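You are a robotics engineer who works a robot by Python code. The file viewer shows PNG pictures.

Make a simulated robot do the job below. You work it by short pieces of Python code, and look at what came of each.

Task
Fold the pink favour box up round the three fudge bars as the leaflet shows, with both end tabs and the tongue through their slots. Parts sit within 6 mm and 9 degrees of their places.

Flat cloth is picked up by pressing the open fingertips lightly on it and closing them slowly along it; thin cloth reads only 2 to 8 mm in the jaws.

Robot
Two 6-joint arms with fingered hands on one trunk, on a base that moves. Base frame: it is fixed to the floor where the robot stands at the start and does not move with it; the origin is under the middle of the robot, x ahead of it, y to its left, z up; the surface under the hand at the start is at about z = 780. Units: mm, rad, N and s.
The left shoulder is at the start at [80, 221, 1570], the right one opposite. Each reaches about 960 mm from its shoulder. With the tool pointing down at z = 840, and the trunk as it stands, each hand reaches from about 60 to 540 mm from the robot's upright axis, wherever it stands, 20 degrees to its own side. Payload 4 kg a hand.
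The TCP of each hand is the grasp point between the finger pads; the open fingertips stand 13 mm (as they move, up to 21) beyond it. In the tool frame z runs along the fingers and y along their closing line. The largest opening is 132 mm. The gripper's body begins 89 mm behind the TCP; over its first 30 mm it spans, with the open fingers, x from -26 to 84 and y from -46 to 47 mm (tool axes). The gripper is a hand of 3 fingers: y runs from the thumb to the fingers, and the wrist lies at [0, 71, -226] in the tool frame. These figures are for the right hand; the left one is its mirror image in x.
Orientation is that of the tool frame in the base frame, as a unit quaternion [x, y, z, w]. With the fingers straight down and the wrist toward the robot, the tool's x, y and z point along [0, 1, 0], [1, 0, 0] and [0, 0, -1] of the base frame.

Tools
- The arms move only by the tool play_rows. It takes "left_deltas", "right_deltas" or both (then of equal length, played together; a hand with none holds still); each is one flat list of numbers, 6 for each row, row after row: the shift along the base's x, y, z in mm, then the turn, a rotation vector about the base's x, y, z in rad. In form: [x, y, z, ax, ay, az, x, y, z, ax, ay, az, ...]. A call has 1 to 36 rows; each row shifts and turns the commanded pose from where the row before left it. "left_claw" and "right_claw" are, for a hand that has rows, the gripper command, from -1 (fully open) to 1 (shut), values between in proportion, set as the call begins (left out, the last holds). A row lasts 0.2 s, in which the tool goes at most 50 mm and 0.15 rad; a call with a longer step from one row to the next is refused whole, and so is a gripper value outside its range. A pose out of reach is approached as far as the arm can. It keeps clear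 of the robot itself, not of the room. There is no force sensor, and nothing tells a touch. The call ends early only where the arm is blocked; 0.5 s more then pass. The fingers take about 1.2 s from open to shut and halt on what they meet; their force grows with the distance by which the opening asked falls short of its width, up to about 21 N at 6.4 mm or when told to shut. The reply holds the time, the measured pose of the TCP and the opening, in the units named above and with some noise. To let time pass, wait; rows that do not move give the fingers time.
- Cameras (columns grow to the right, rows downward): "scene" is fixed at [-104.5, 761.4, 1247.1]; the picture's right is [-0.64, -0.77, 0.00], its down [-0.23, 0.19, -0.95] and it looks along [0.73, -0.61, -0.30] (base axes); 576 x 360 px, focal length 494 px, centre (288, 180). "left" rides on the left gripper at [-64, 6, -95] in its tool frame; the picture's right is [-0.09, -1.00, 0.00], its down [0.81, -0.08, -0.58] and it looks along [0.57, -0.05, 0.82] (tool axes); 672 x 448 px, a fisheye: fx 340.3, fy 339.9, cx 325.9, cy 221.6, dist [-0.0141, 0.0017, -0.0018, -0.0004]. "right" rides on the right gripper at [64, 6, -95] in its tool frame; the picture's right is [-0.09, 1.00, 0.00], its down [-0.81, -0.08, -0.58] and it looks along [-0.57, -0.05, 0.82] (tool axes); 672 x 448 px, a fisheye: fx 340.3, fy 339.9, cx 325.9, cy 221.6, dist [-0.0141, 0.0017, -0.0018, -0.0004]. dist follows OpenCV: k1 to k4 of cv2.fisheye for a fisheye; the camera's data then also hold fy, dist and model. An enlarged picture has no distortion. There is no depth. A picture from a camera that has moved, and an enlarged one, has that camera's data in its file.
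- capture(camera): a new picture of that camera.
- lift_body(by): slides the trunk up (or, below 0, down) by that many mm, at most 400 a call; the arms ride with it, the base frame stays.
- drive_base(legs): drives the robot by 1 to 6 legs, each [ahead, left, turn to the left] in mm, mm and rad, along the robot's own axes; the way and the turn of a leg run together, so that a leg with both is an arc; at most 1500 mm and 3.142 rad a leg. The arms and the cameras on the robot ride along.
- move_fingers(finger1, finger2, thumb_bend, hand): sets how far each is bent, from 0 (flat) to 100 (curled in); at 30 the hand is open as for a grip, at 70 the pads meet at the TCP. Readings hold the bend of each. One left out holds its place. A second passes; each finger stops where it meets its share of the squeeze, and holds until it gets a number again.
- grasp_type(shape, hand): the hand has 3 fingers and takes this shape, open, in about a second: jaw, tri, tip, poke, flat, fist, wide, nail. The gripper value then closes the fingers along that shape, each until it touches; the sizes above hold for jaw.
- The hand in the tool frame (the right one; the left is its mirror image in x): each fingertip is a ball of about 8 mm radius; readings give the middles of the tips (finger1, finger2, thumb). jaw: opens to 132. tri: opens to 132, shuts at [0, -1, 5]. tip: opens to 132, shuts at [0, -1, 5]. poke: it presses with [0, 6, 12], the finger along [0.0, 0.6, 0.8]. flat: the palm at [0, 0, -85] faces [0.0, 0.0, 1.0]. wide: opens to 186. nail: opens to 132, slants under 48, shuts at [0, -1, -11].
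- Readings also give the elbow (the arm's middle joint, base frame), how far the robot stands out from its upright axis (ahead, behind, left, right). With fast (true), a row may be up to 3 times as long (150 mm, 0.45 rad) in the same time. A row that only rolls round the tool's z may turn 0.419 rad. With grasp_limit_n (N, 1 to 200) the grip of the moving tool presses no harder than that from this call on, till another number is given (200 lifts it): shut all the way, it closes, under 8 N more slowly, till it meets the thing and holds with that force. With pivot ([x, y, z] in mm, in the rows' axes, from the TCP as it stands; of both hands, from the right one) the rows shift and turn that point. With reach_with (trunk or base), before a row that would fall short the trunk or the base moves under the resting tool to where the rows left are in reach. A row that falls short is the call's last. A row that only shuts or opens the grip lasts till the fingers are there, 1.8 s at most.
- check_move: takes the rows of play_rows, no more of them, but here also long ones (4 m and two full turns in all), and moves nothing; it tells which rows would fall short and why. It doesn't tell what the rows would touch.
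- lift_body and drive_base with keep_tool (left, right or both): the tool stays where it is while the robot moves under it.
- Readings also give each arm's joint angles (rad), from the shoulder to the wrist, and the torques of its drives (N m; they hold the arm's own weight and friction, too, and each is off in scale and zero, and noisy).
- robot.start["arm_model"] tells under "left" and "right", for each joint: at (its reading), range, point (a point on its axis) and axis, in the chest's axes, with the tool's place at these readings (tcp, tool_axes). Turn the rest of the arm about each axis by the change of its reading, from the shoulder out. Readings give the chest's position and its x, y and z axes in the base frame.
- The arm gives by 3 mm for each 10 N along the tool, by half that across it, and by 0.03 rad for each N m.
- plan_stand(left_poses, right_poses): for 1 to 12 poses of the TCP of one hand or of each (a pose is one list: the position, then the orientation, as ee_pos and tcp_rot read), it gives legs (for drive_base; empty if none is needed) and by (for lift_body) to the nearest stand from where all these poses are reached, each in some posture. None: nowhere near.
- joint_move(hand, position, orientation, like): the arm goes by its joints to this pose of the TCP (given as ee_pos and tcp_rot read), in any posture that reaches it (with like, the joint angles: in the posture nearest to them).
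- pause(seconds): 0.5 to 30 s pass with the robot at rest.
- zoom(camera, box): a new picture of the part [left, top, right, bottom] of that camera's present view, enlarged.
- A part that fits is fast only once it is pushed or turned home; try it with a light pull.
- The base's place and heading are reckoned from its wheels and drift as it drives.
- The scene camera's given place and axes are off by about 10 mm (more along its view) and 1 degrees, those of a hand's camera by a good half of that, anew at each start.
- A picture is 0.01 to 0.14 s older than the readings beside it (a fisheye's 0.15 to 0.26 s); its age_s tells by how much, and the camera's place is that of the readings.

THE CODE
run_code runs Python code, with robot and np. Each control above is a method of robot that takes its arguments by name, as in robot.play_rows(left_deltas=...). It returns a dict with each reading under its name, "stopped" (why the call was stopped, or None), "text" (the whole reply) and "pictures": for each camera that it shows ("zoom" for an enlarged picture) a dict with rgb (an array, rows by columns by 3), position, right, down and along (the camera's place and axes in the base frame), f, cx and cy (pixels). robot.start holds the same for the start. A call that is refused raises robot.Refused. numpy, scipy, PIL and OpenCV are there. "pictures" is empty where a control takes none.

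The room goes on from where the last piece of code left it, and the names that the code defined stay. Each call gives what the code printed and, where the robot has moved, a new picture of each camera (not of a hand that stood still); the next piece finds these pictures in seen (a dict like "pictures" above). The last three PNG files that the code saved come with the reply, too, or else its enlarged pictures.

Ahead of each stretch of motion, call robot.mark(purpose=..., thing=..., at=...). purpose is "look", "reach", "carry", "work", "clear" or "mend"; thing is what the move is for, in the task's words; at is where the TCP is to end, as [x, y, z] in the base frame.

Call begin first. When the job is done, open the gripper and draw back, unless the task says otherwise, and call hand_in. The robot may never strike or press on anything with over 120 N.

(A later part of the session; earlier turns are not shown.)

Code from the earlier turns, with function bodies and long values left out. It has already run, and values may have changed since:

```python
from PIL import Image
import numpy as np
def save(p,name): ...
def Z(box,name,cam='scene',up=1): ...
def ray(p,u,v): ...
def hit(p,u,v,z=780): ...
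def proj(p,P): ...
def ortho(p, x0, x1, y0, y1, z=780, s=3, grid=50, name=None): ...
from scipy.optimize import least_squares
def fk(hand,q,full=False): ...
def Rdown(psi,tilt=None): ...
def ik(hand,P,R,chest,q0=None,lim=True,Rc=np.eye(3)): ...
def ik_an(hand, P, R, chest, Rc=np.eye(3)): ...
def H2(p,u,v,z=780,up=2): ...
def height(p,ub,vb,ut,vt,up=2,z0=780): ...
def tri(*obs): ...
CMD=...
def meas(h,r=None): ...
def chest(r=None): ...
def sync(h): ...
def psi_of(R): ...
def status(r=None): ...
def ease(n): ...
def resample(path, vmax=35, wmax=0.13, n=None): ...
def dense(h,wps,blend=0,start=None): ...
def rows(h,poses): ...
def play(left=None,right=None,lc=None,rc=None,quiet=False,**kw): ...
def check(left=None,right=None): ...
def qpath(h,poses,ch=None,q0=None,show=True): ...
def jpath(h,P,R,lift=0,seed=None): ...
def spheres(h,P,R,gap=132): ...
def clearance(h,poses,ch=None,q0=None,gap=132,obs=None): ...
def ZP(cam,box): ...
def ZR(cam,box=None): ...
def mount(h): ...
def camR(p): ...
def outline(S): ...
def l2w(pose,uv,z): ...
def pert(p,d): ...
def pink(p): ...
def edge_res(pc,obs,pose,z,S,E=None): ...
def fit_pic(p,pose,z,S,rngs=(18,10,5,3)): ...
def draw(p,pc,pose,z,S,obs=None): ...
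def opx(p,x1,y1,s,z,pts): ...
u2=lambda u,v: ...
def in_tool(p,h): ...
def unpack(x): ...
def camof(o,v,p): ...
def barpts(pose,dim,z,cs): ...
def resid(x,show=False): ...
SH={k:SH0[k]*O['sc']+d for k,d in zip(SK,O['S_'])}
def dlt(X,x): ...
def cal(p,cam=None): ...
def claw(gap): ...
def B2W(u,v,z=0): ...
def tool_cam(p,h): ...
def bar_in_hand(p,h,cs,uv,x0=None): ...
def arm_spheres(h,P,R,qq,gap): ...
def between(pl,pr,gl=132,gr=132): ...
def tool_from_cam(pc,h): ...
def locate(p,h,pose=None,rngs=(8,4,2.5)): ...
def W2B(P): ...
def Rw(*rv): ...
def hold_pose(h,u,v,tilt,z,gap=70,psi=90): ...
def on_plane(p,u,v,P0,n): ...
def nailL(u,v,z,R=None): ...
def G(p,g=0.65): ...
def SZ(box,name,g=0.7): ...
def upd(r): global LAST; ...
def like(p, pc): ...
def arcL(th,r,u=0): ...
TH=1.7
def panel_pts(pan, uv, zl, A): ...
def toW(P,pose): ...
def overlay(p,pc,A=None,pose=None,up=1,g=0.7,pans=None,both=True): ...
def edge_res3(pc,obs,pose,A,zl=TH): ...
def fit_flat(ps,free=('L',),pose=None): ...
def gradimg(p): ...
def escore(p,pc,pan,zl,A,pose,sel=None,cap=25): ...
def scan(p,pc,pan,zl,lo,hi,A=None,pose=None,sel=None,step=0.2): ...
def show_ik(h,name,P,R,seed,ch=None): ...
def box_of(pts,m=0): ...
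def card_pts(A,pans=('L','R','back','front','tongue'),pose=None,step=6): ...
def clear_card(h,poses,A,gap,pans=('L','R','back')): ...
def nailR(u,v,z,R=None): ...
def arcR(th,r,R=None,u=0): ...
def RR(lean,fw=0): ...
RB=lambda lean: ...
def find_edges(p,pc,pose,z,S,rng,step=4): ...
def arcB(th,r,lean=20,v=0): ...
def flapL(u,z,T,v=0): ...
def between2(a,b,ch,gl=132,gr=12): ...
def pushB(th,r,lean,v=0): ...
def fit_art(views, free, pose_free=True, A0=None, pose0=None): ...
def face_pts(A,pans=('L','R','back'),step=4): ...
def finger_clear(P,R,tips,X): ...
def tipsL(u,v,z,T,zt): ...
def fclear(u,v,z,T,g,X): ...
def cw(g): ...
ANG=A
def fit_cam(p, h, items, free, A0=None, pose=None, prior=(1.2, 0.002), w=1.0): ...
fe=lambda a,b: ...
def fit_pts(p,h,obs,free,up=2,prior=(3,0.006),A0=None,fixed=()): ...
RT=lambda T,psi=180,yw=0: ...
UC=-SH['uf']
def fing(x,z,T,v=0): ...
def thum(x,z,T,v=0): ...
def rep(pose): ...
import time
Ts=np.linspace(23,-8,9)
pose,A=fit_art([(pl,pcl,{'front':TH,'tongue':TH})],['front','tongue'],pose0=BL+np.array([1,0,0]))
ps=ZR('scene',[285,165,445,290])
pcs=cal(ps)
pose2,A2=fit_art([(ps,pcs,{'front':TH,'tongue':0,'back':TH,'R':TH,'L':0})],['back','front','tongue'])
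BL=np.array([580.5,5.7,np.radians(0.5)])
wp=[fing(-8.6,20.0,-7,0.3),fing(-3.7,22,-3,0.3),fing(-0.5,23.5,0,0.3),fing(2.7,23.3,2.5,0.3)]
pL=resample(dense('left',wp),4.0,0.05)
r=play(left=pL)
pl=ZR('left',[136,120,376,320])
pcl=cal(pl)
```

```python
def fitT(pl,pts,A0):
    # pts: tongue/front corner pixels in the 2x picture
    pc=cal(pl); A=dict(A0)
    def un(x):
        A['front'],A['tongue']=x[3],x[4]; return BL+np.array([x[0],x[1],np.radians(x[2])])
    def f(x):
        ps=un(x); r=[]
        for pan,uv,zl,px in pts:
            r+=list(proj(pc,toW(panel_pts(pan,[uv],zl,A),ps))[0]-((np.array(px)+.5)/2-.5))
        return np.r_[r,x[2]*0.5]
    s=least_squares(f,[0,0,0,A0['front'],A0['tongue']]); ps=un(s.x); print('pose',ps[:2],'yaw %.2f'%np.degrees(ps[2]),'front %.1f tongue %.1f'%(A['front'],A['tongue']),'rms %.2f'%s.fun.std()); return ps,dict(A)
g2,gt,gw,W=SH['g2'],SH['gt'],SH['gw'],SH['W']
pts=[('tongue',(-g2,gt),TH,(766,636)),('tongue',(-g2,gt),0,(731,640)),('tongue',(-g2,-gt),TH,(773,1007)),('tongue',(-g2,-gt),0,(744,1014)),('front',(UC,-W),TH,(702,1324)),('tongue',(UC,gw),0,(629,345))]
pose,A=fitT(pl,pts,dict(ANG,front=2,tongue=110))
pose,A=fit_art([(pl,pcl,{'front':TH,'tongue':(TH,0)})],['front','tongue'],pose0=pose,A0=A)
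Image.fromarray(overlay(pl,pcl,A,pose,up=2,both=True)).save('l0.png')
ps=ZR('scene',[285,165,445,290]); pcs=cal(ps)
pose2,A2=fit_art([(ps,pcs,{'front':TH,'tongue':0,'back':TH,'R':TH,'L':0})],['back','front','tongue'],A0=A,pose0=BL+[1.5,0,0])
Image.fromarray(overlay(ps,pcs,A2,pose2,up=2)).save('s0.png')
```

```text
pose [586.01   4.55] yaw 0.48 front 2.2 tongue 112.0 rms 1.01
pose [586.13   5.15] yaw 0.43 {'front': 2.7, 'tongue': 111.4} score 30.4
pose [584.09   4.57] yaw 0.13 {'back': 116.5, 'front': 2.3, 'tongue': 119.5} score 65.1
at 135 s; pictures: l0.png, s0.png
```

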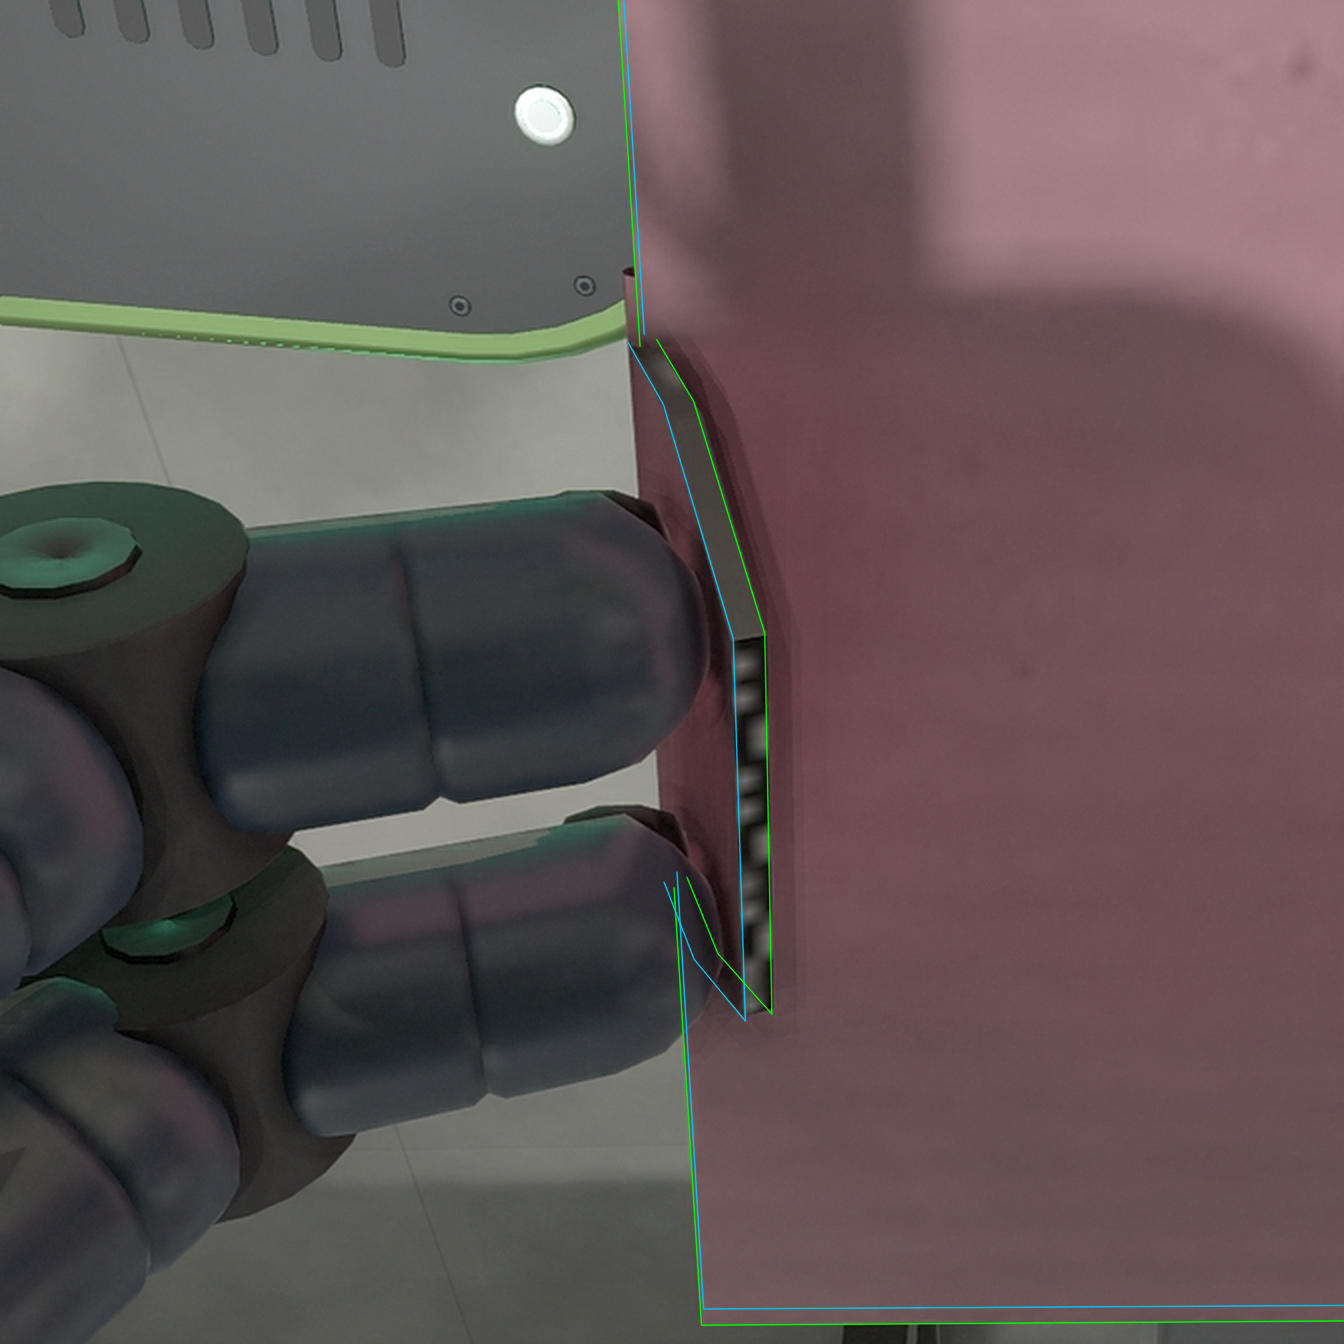

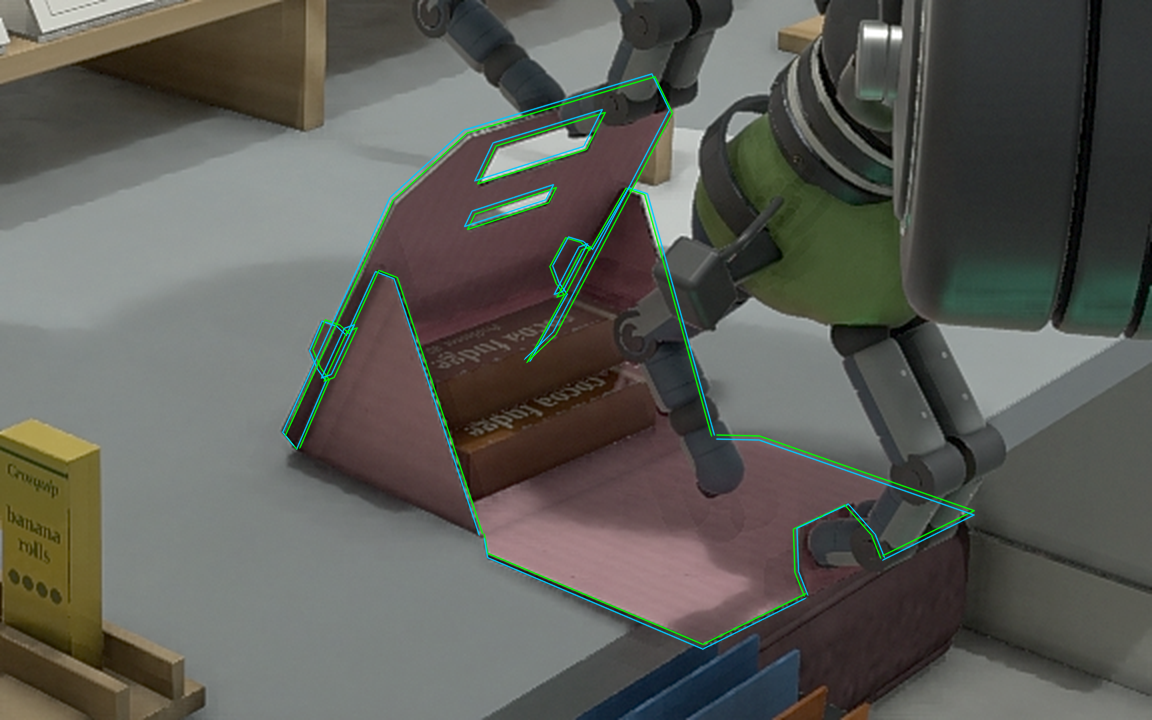

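```python
BL=np.array([584.0,5.1,np.radians(0.4)]); yaw=0.4
print(rep(CMD['left']))
pL=[fing(-5,23.0,2.5,0.3),fing(-11,23.0,2,0.3),fing(-13,24.6,1,0.3),fing(-12,25.4,0,0.3),fing(-8,25.2,0,0.3),fing(-4,25.0,0,0.3),fing(-0.5,24.8,0.5,0.3),fing(2.6,24.5,1,0.3),fing(4.6,23.9,1.3,0.3),fing(5.5,23.5,1.5,0.3)]
between(pL,[tuple(CMD['right'])],40,12)
robot.mark(purpose='work',thing='tongue of the favour box',at=[float(x) for x in pL[-1][0]])
r=play(left=pL)
time.sleep(0.4)
print(r['left_fingertips'],rep(meas('left')))
pl=ZR('left',[136,120,376,320]); pcl=cal(pl)
ANG.update(tongue=127,front=0.6)
dd=np.r_[(meas('left')[0]-CMD['left'][0])[:2],0]
Image.fromarray(overlay(pl,pcl,ANG,BL+dd,up=2,both=True)).save('l0.png')
p=SZ([355,225,451,285],'s0.png')
```

```text
finger (-0.8,23.3) thumbnail (55.9,15.5) rho 111 s 20.6
   between arms [27, 28, 25, 22, 21, 20, 19, 17, 16, 16]
t 137.6 stopped None base [131.4, -1.1, 0.002] chest [133.0, 0.2, 1452.8]
left [459.1   4.3 793.1] err [0.04 0.38 0.27] roterr [-0.25  0.12  0.08] psi -179.5 z [ 0.02 -0.   -1.  ] gap 40.0 q [-0.908, -0.265, 0.0, 1.761, -0.63, -1.091, -2.047]
right [554.9   5.6 914.3] err [ 0.42 -0.33  0.4 ] roterr [-0.12 -0.15 -0.13] psi -179.6 z [-0.21 -0.   -0.98] gap 11.6 q [-0.614, 0.044, 0.0, 1.843, -0.278, -1.478, -2.566]
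[[-12.3, 28.5, -10.7], [11.8, 28.4, -11.2], [-0.1, -28.2, -12.0]] finger (5.6,23.8) thumbnail (62.1,14.9) rho 126 s 21.9
at 138 s; pictures: scene, left, l0.png, s0.png
```

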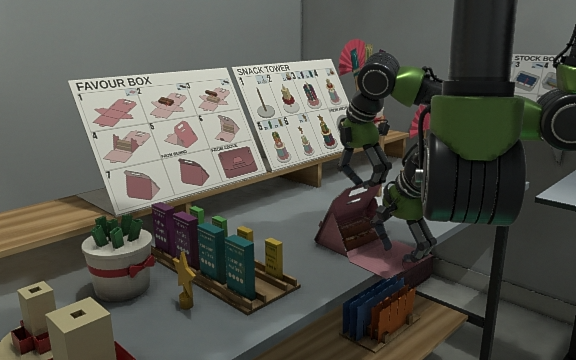

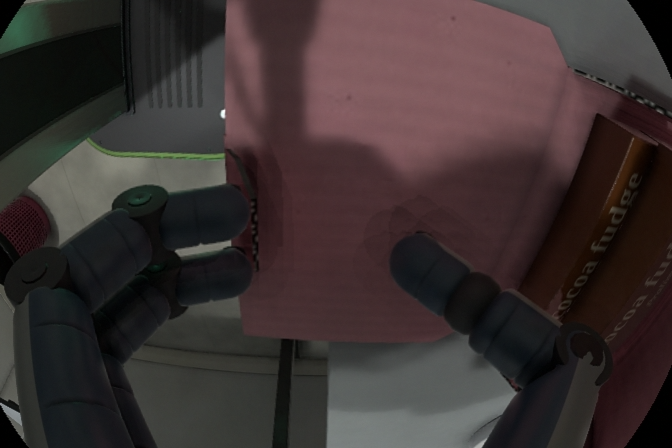

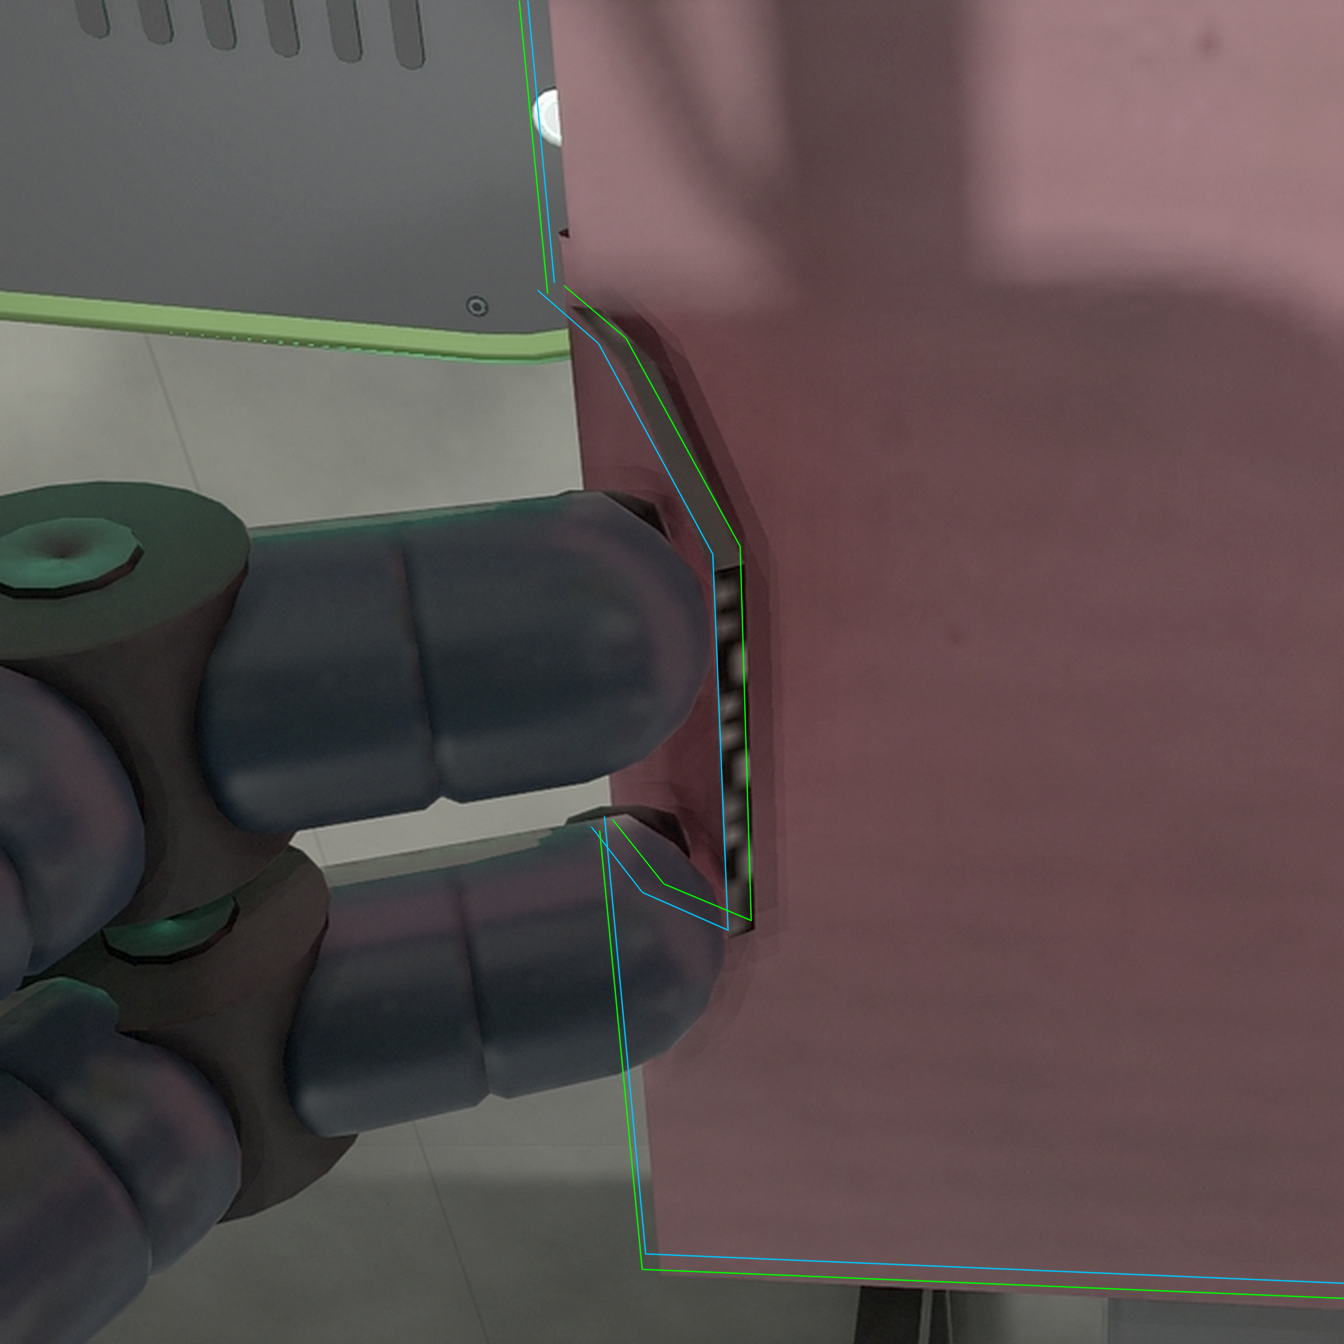

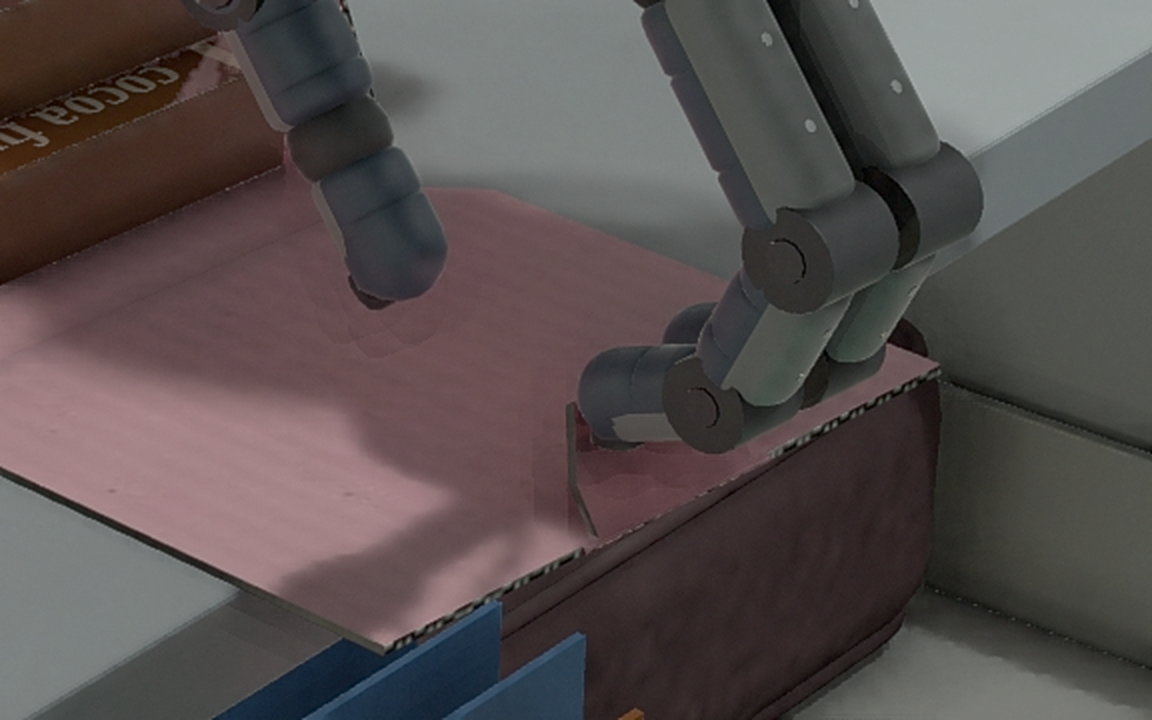

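```python
pts=[('tongue',(-g2,gt),TH,(743,566)),('tongue',(-g2,gt),0,(714,572)),('tongue',(-g2,-gt),TH,(754,928)),('tongue',(-g2,-gt),0,(729,937)),('front',(UC,-W),TH,(660,1273)),('tongue',(UC,gw),0,(569,307))]
pose,A=fitT(pl,pts,dict(ANG,front=0.5,tongue=122))
pose,A=fit_art([(pl,pcl,{'front':TH,'tongue':(TH,0)})],['front','tongue'],pose0=pose,A0=A)
Image.fromarray(overlay(pl,pcl,A,pose,up=2,both=True)).save('l0.png')
ps=ZR('scene',[285,165,445,290]); pcs=cal(ps)
pose2,A2=fit_art([(ps,pcs,{'front':TH,'tongue':0,'back':TH,'R':TH,'L':0})],['back','front','tongue'],A0=A,pose0=BL+[1.5,0,0])
Image.fromarray(overlay(ps,pcs,A2,pose2,up=2)).save('s0.png')
```

```text
pose [585.37   4.01] yaw 0.44 front -0.2 tongue 123.7 rms 1.25
pose [585.42   3.86] yaw 0.33 {'front': -0.1, 'tongue': 123.5} score 22.1
pose [585.45   4.62] yaw 0.88 {'back': 117.2, 'front': -0.5, 'tongue': 127.8} score 61.1
at 138 s; pictures: l0.png, s0.png
```

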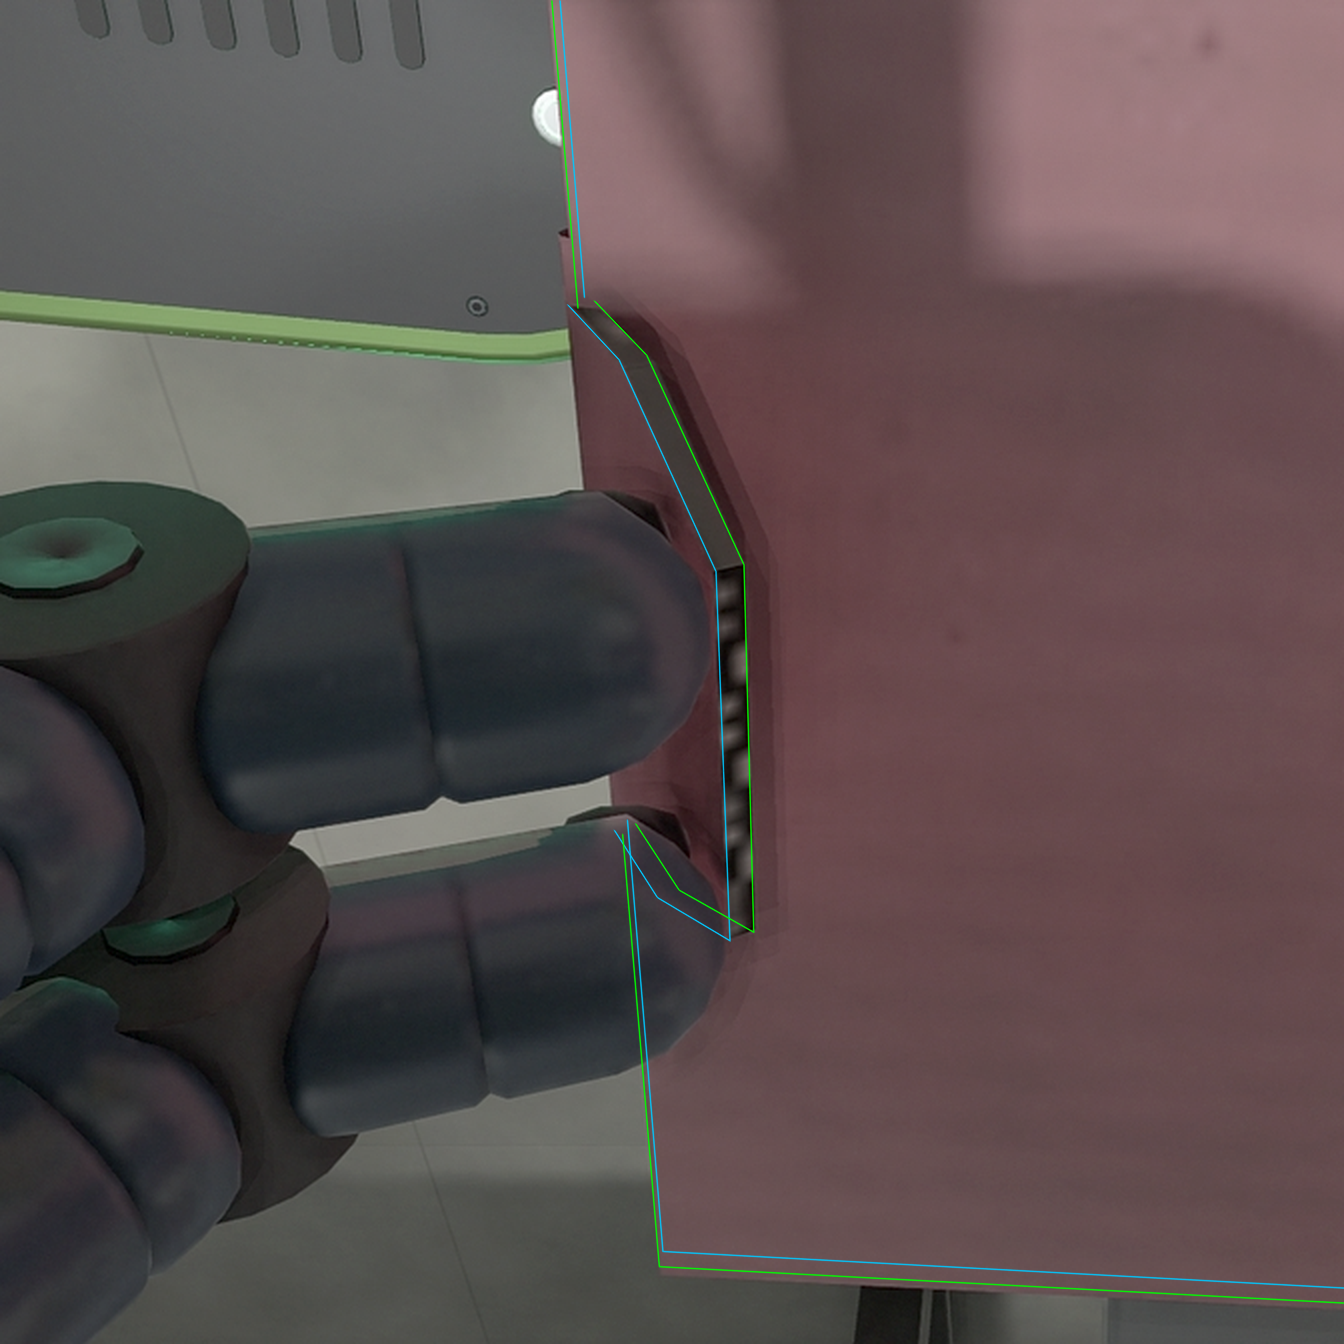

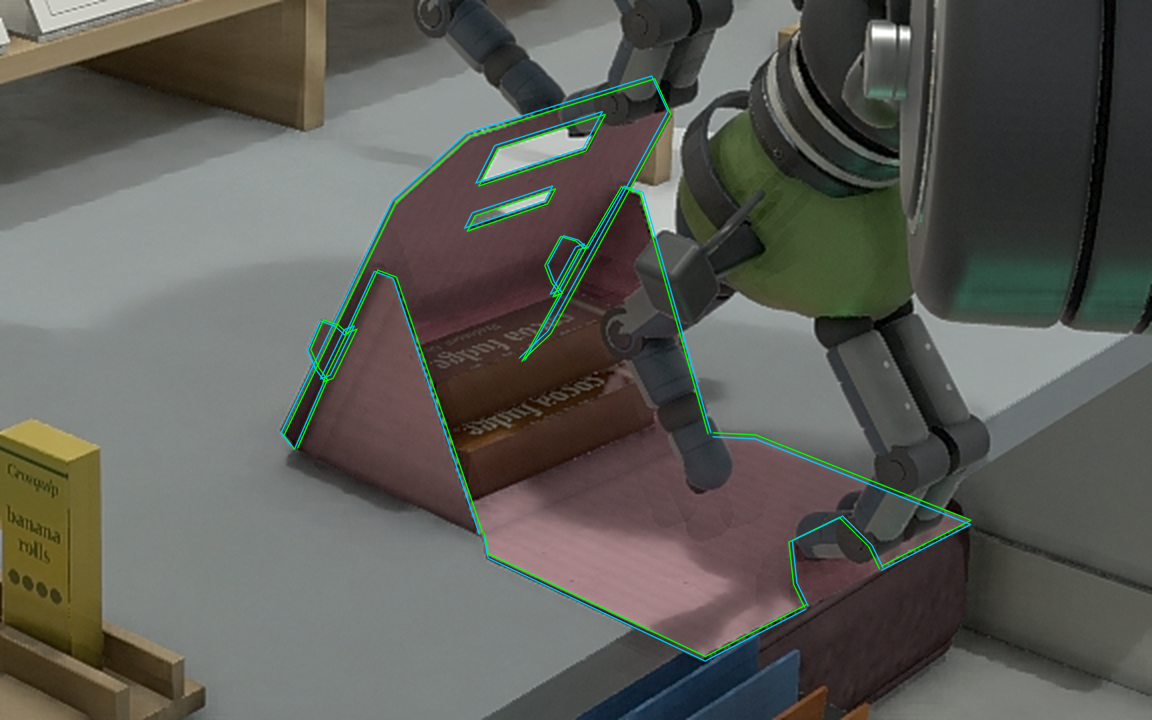

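```python
print(rep(CMD['left']))
pL=[fing(7.0,23.0,1.5,0.3),fing(8.2,22.4,1.5,0.3),fing(8.2,22.4,1.5,0.3),fing(8.2,22.4,1.5,0.3),fing(4.5,23.8,2,0.3),fing(-2,24.8,3,0.3),fing(-9,24.5,4,0.3),fing(-13,24,5,0.3)]
robot.mark(purpose='work',thing='tongue of the favour box',at=[float(x) for x in pL[-1][0]])
r=play(left=pL)
time.sleep(0.4)
print(r['left_fingertips'],rep(meas('left')))
pl=ZR('left',[156,120,396,320]); pcl=cal(pl)
ANG.update(tongue=98,front=0.5)
dd=np.r_[(meas('left')[0]-CMD['left'][0])[:2]+[1.5,-1],0]
Image.fromarray(overlay(pl,pcl,ANG,BL+dd,up=2,both=True)).save('l0.png')
p=SZ([355,225,451,285],'s0.png')
```

```text
finger (5.5,23.5) thumbnail (62.1,14.7) rho 126 s 21.6
t 139.7 stopped None base [131.4, -1.1, 0.002] chest [133.3, -0.0, 1452.8]
left [442.    4.1 795.1] err [0.86 0.3  0.04] roterr [-0.18  0.3  -0.  ] psi -179.6 z [ 0.08 -0.   -1.  ] gap 39.0 q [-1.0, -0.307, 0.0, 1.785, -0.723, -1.114, -1.929]
right [555.    5.5 914. ] err [ 0.52 -0.43  0.1 ] roterr [-0.12 -0.15 -0.13] psi -179.6 z [-0.21 -0.   -0.98] gap 12.1 q [-0.614, 0.044, 0.0, 1.843, -0.278, -1.478, -2.566]
[[-12.2, 28.0, -9.9], [12.5, 28.0, -10.3], [-0.1, -28.2, -12.0]] finger (-12.1,24.2) thumbnail (44.9,18.5) rho 82 s 24.7
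at 140 s; pictures: scene, left, l0.png, s0.png
```

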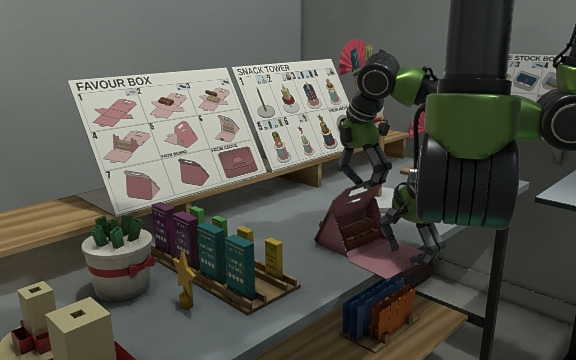

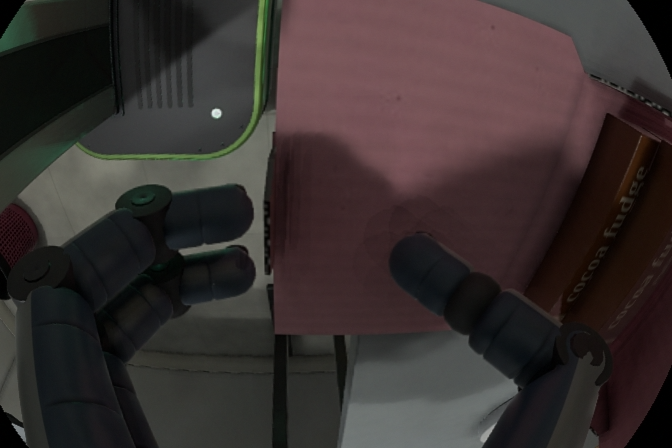

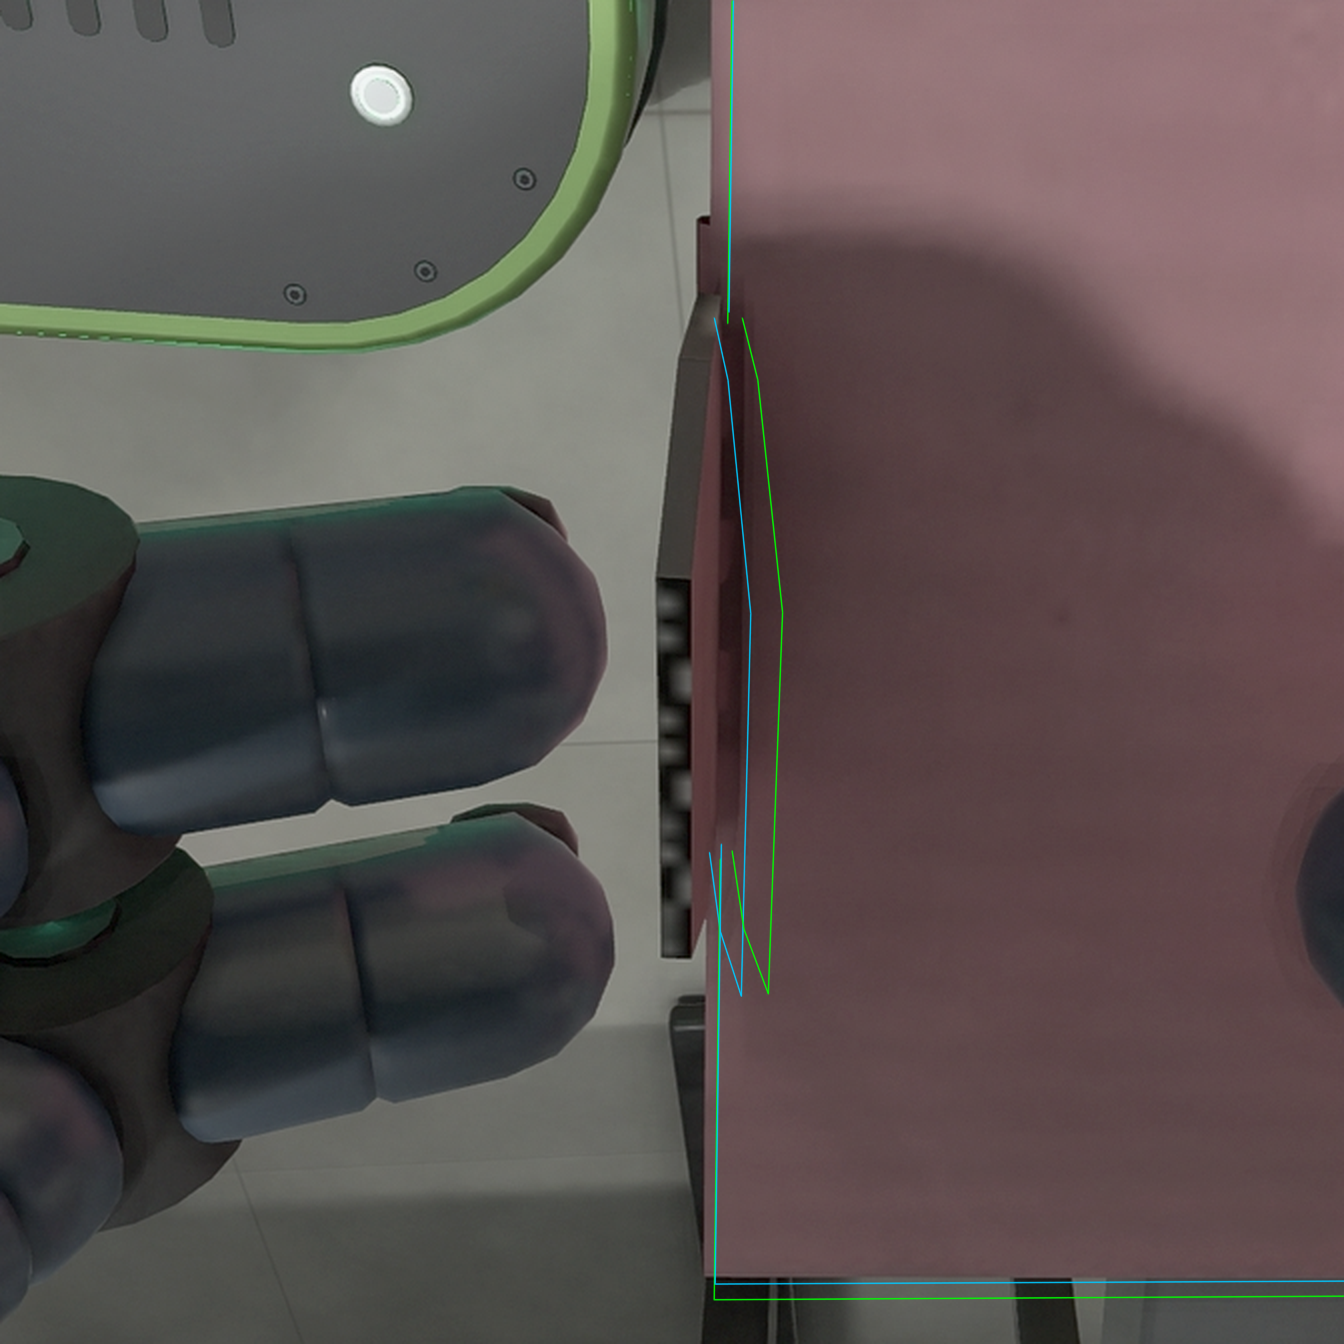

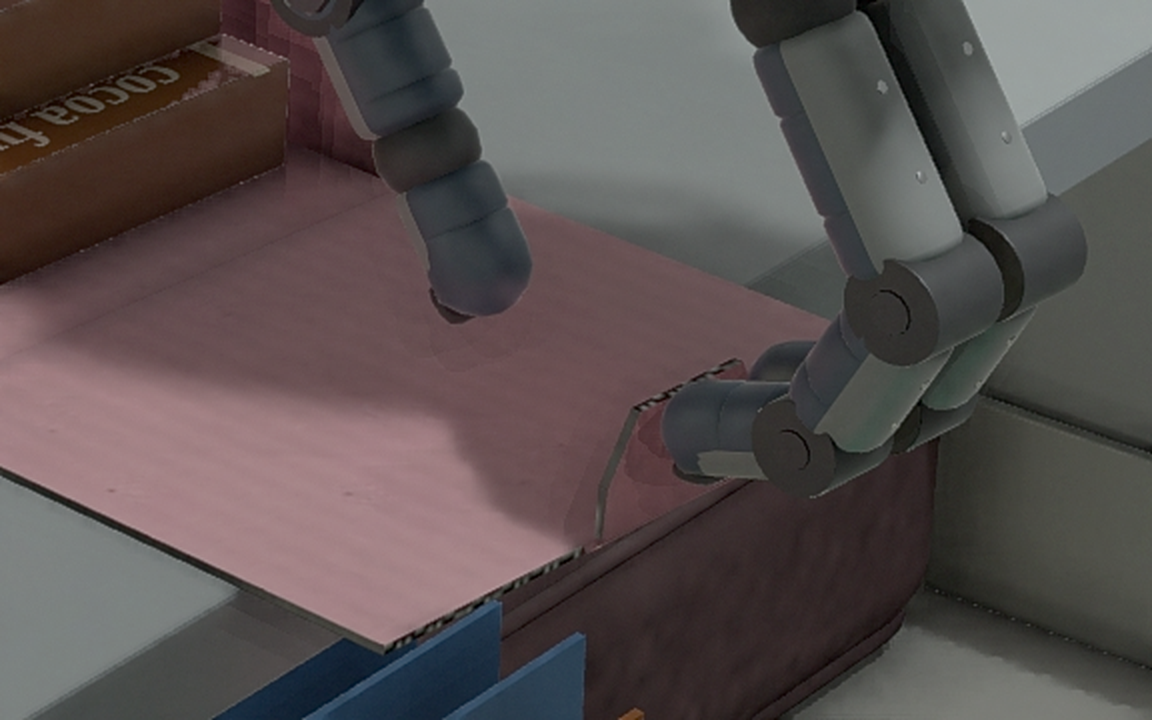

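```python
pts=[('tongue',(-g2,gt),TH,(691,578)),('tongue',(-g2,gt),0,(656,577)),('tongue',(-g2,-gt),TH,(692,957)),('tongue',(-g2,-gt),0,(661,957)),('front',(UC,-W),TH,(704,1276)),('tongue',(UC,gw),0,(697,295)),('tongue',(UC,gw),TH,(721,295))]
pose,A=fitT(pl,pts,dict(ANG,front=0.5,tongue=90))
pose,A=fit_art([(pl,pcl,{'front':TH,'tongue':(TH,0)})],['front','tongue'],pose0=pose,A0=A)
Image.fromarray(overlay(pl,pcl,A,pose,up=2,both=True)).save('l0.png')
ps=ZR('scene',[355,225,451,285]); pcs=cal(ps)
pose2,A2=fit_art([(ps,pcs,{'front':(TH,0),'tongue':(0,TH)})],['tongue'],A0=dict(A,front=0),pose0=BL+[1.3,-0.5,0])
Image.fromarray(overlay(ps,pcs,A2,pose2,up=2)).save('s0.png')
```

```text
pose [585.08   4.94] yaw 0.53 front -1.1 tongue 89.6 rms 1.06
pose [585.24   6.48] yaw 0.53 {'front': -0.2, 'tongue': 88.6} score 45.1
pose [584.32   5.96] yaw 0.62 {'tongue': 89.1} score 45.3
at 140 s; pictures: l0.png, s0.png
```

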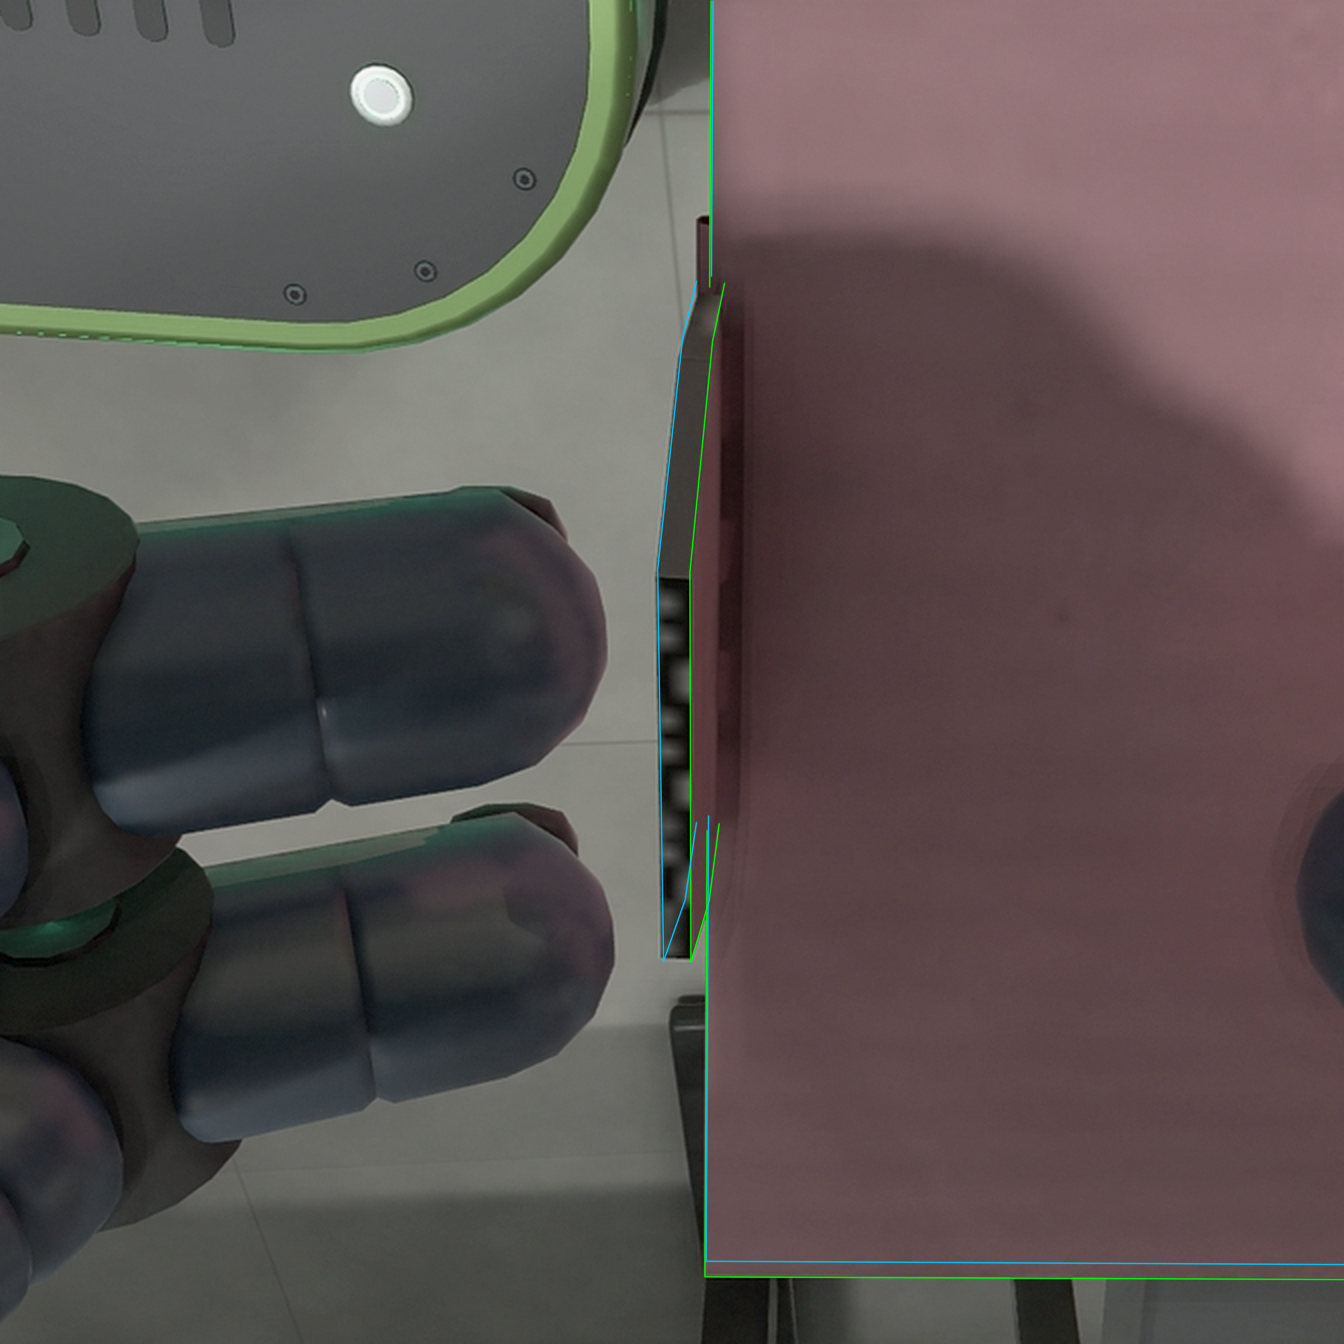

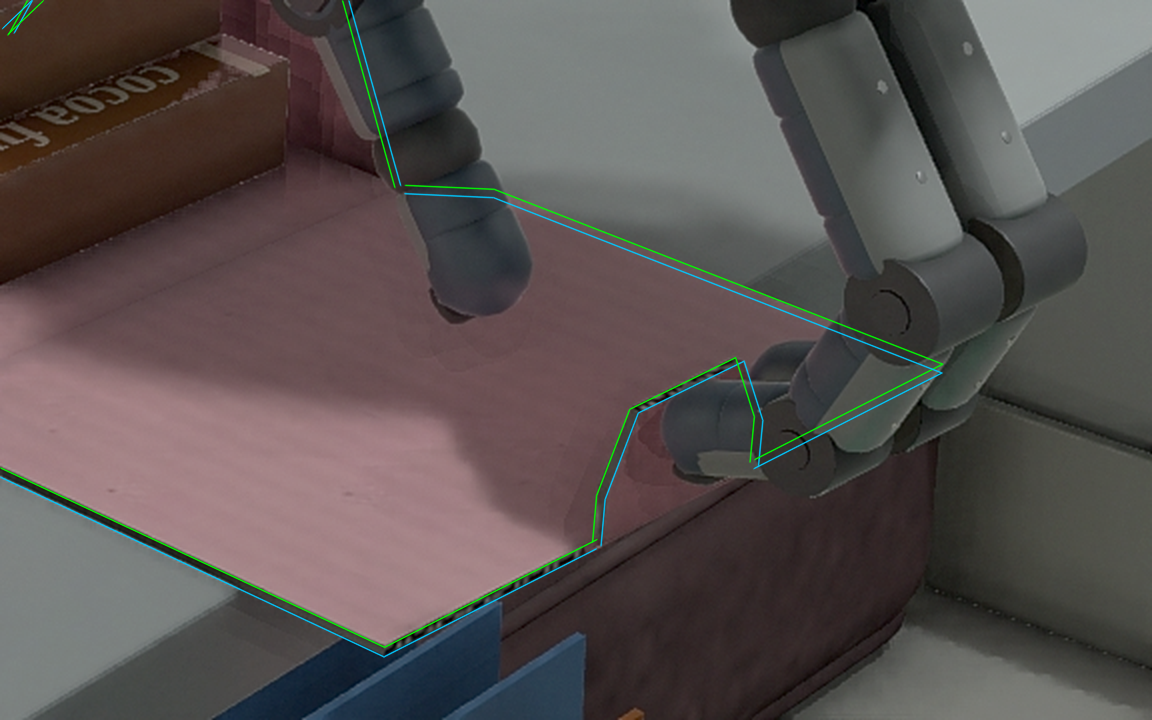

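```python
pL=[fing(-8,24.8,3.5,0.3),fing(-2,24.8,2.5,0.3),fing(3,24.3,1.5,0.3),fing(6.5,23.1,1.5,0.3),fing(8.6,21.5,1.5,0.3),fing(9.5,20.3,1.5,0.3),fing(9.5,20.3,1.5,0.3),fing(9.5,20.3,1.5,0.3),fing(6.5,23.0,2,0.3),fing(0,24.8,3,0.3),fing(-7,24.5,4,0.3),fing(-12,24,5,0.3)]
robot.mark(purpose='work',thing='tongue of the favour box',at=[float(x) for x in pL[-1][0]])
r=play(left=pL)
time.sleep(0.4)
pl=ZR('left',[156,120,396,320]); pcl=cal(pl)
ps=ZR('scene',[355,225,451,285]); pcs=cal(ps)
best=None
for t0 in (92,97,102):
    pose2,A2=fit_art([(ps,pcs,{'front':(TH,0),'tongue':(0,TH)})],['tongue'],A0=dict(ANG,front=0,tongue=t0),pose0=np.array([584.4,5.9,np.radians(0.6)]))
Image.fromarray(overlay(ps,pcs,A2,pose2,up=2)).save('s0.png')
Image.fromarray(overlay(pl,pcl,A2,pose2+np.r_[(meas('left')[0]-CMD['left'][0])[:2],0],up=2,both=True)).save('l0.png')
```

```text
t 142.6 stopped None base [131.4, -1.1, 0.002] chest [133.4, -0.0, 1452.8]
left [443.8   4.  794.9] err [ 1.66  0.19 -0.16] roterr [-0.19  0.14  0.16] psi -179.4 z [ 0.08 -0.   -1.  ] gap 39.8 q [-0.995, -0.309, 0.0, 1.785, -0.726, -1.105, -1.927]
right [555.    5.5 913.9] err [ 0.52 -0.43  0.  ] roterr [-0.12 -0.15 -0.13] psi -179.6 z [-0.21 -0.   -0.98] gap 12.8 q [-0.614, 0.044, 0.0, 1.843, -0.278, -1.478, -2.566]
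pose [585.43   6.3 ] yaw 0.81 {'tongue': 92.5} score 43.8
pose [584.64   6.5 ] yaw 1.02 {'tongue': 96.4} score 43.5
pose [582.81   6.21] yaw 0.73 {'tongue': 102.4} score 40.1
at 143 s; pictures: scene, s0.png, l0.png
```

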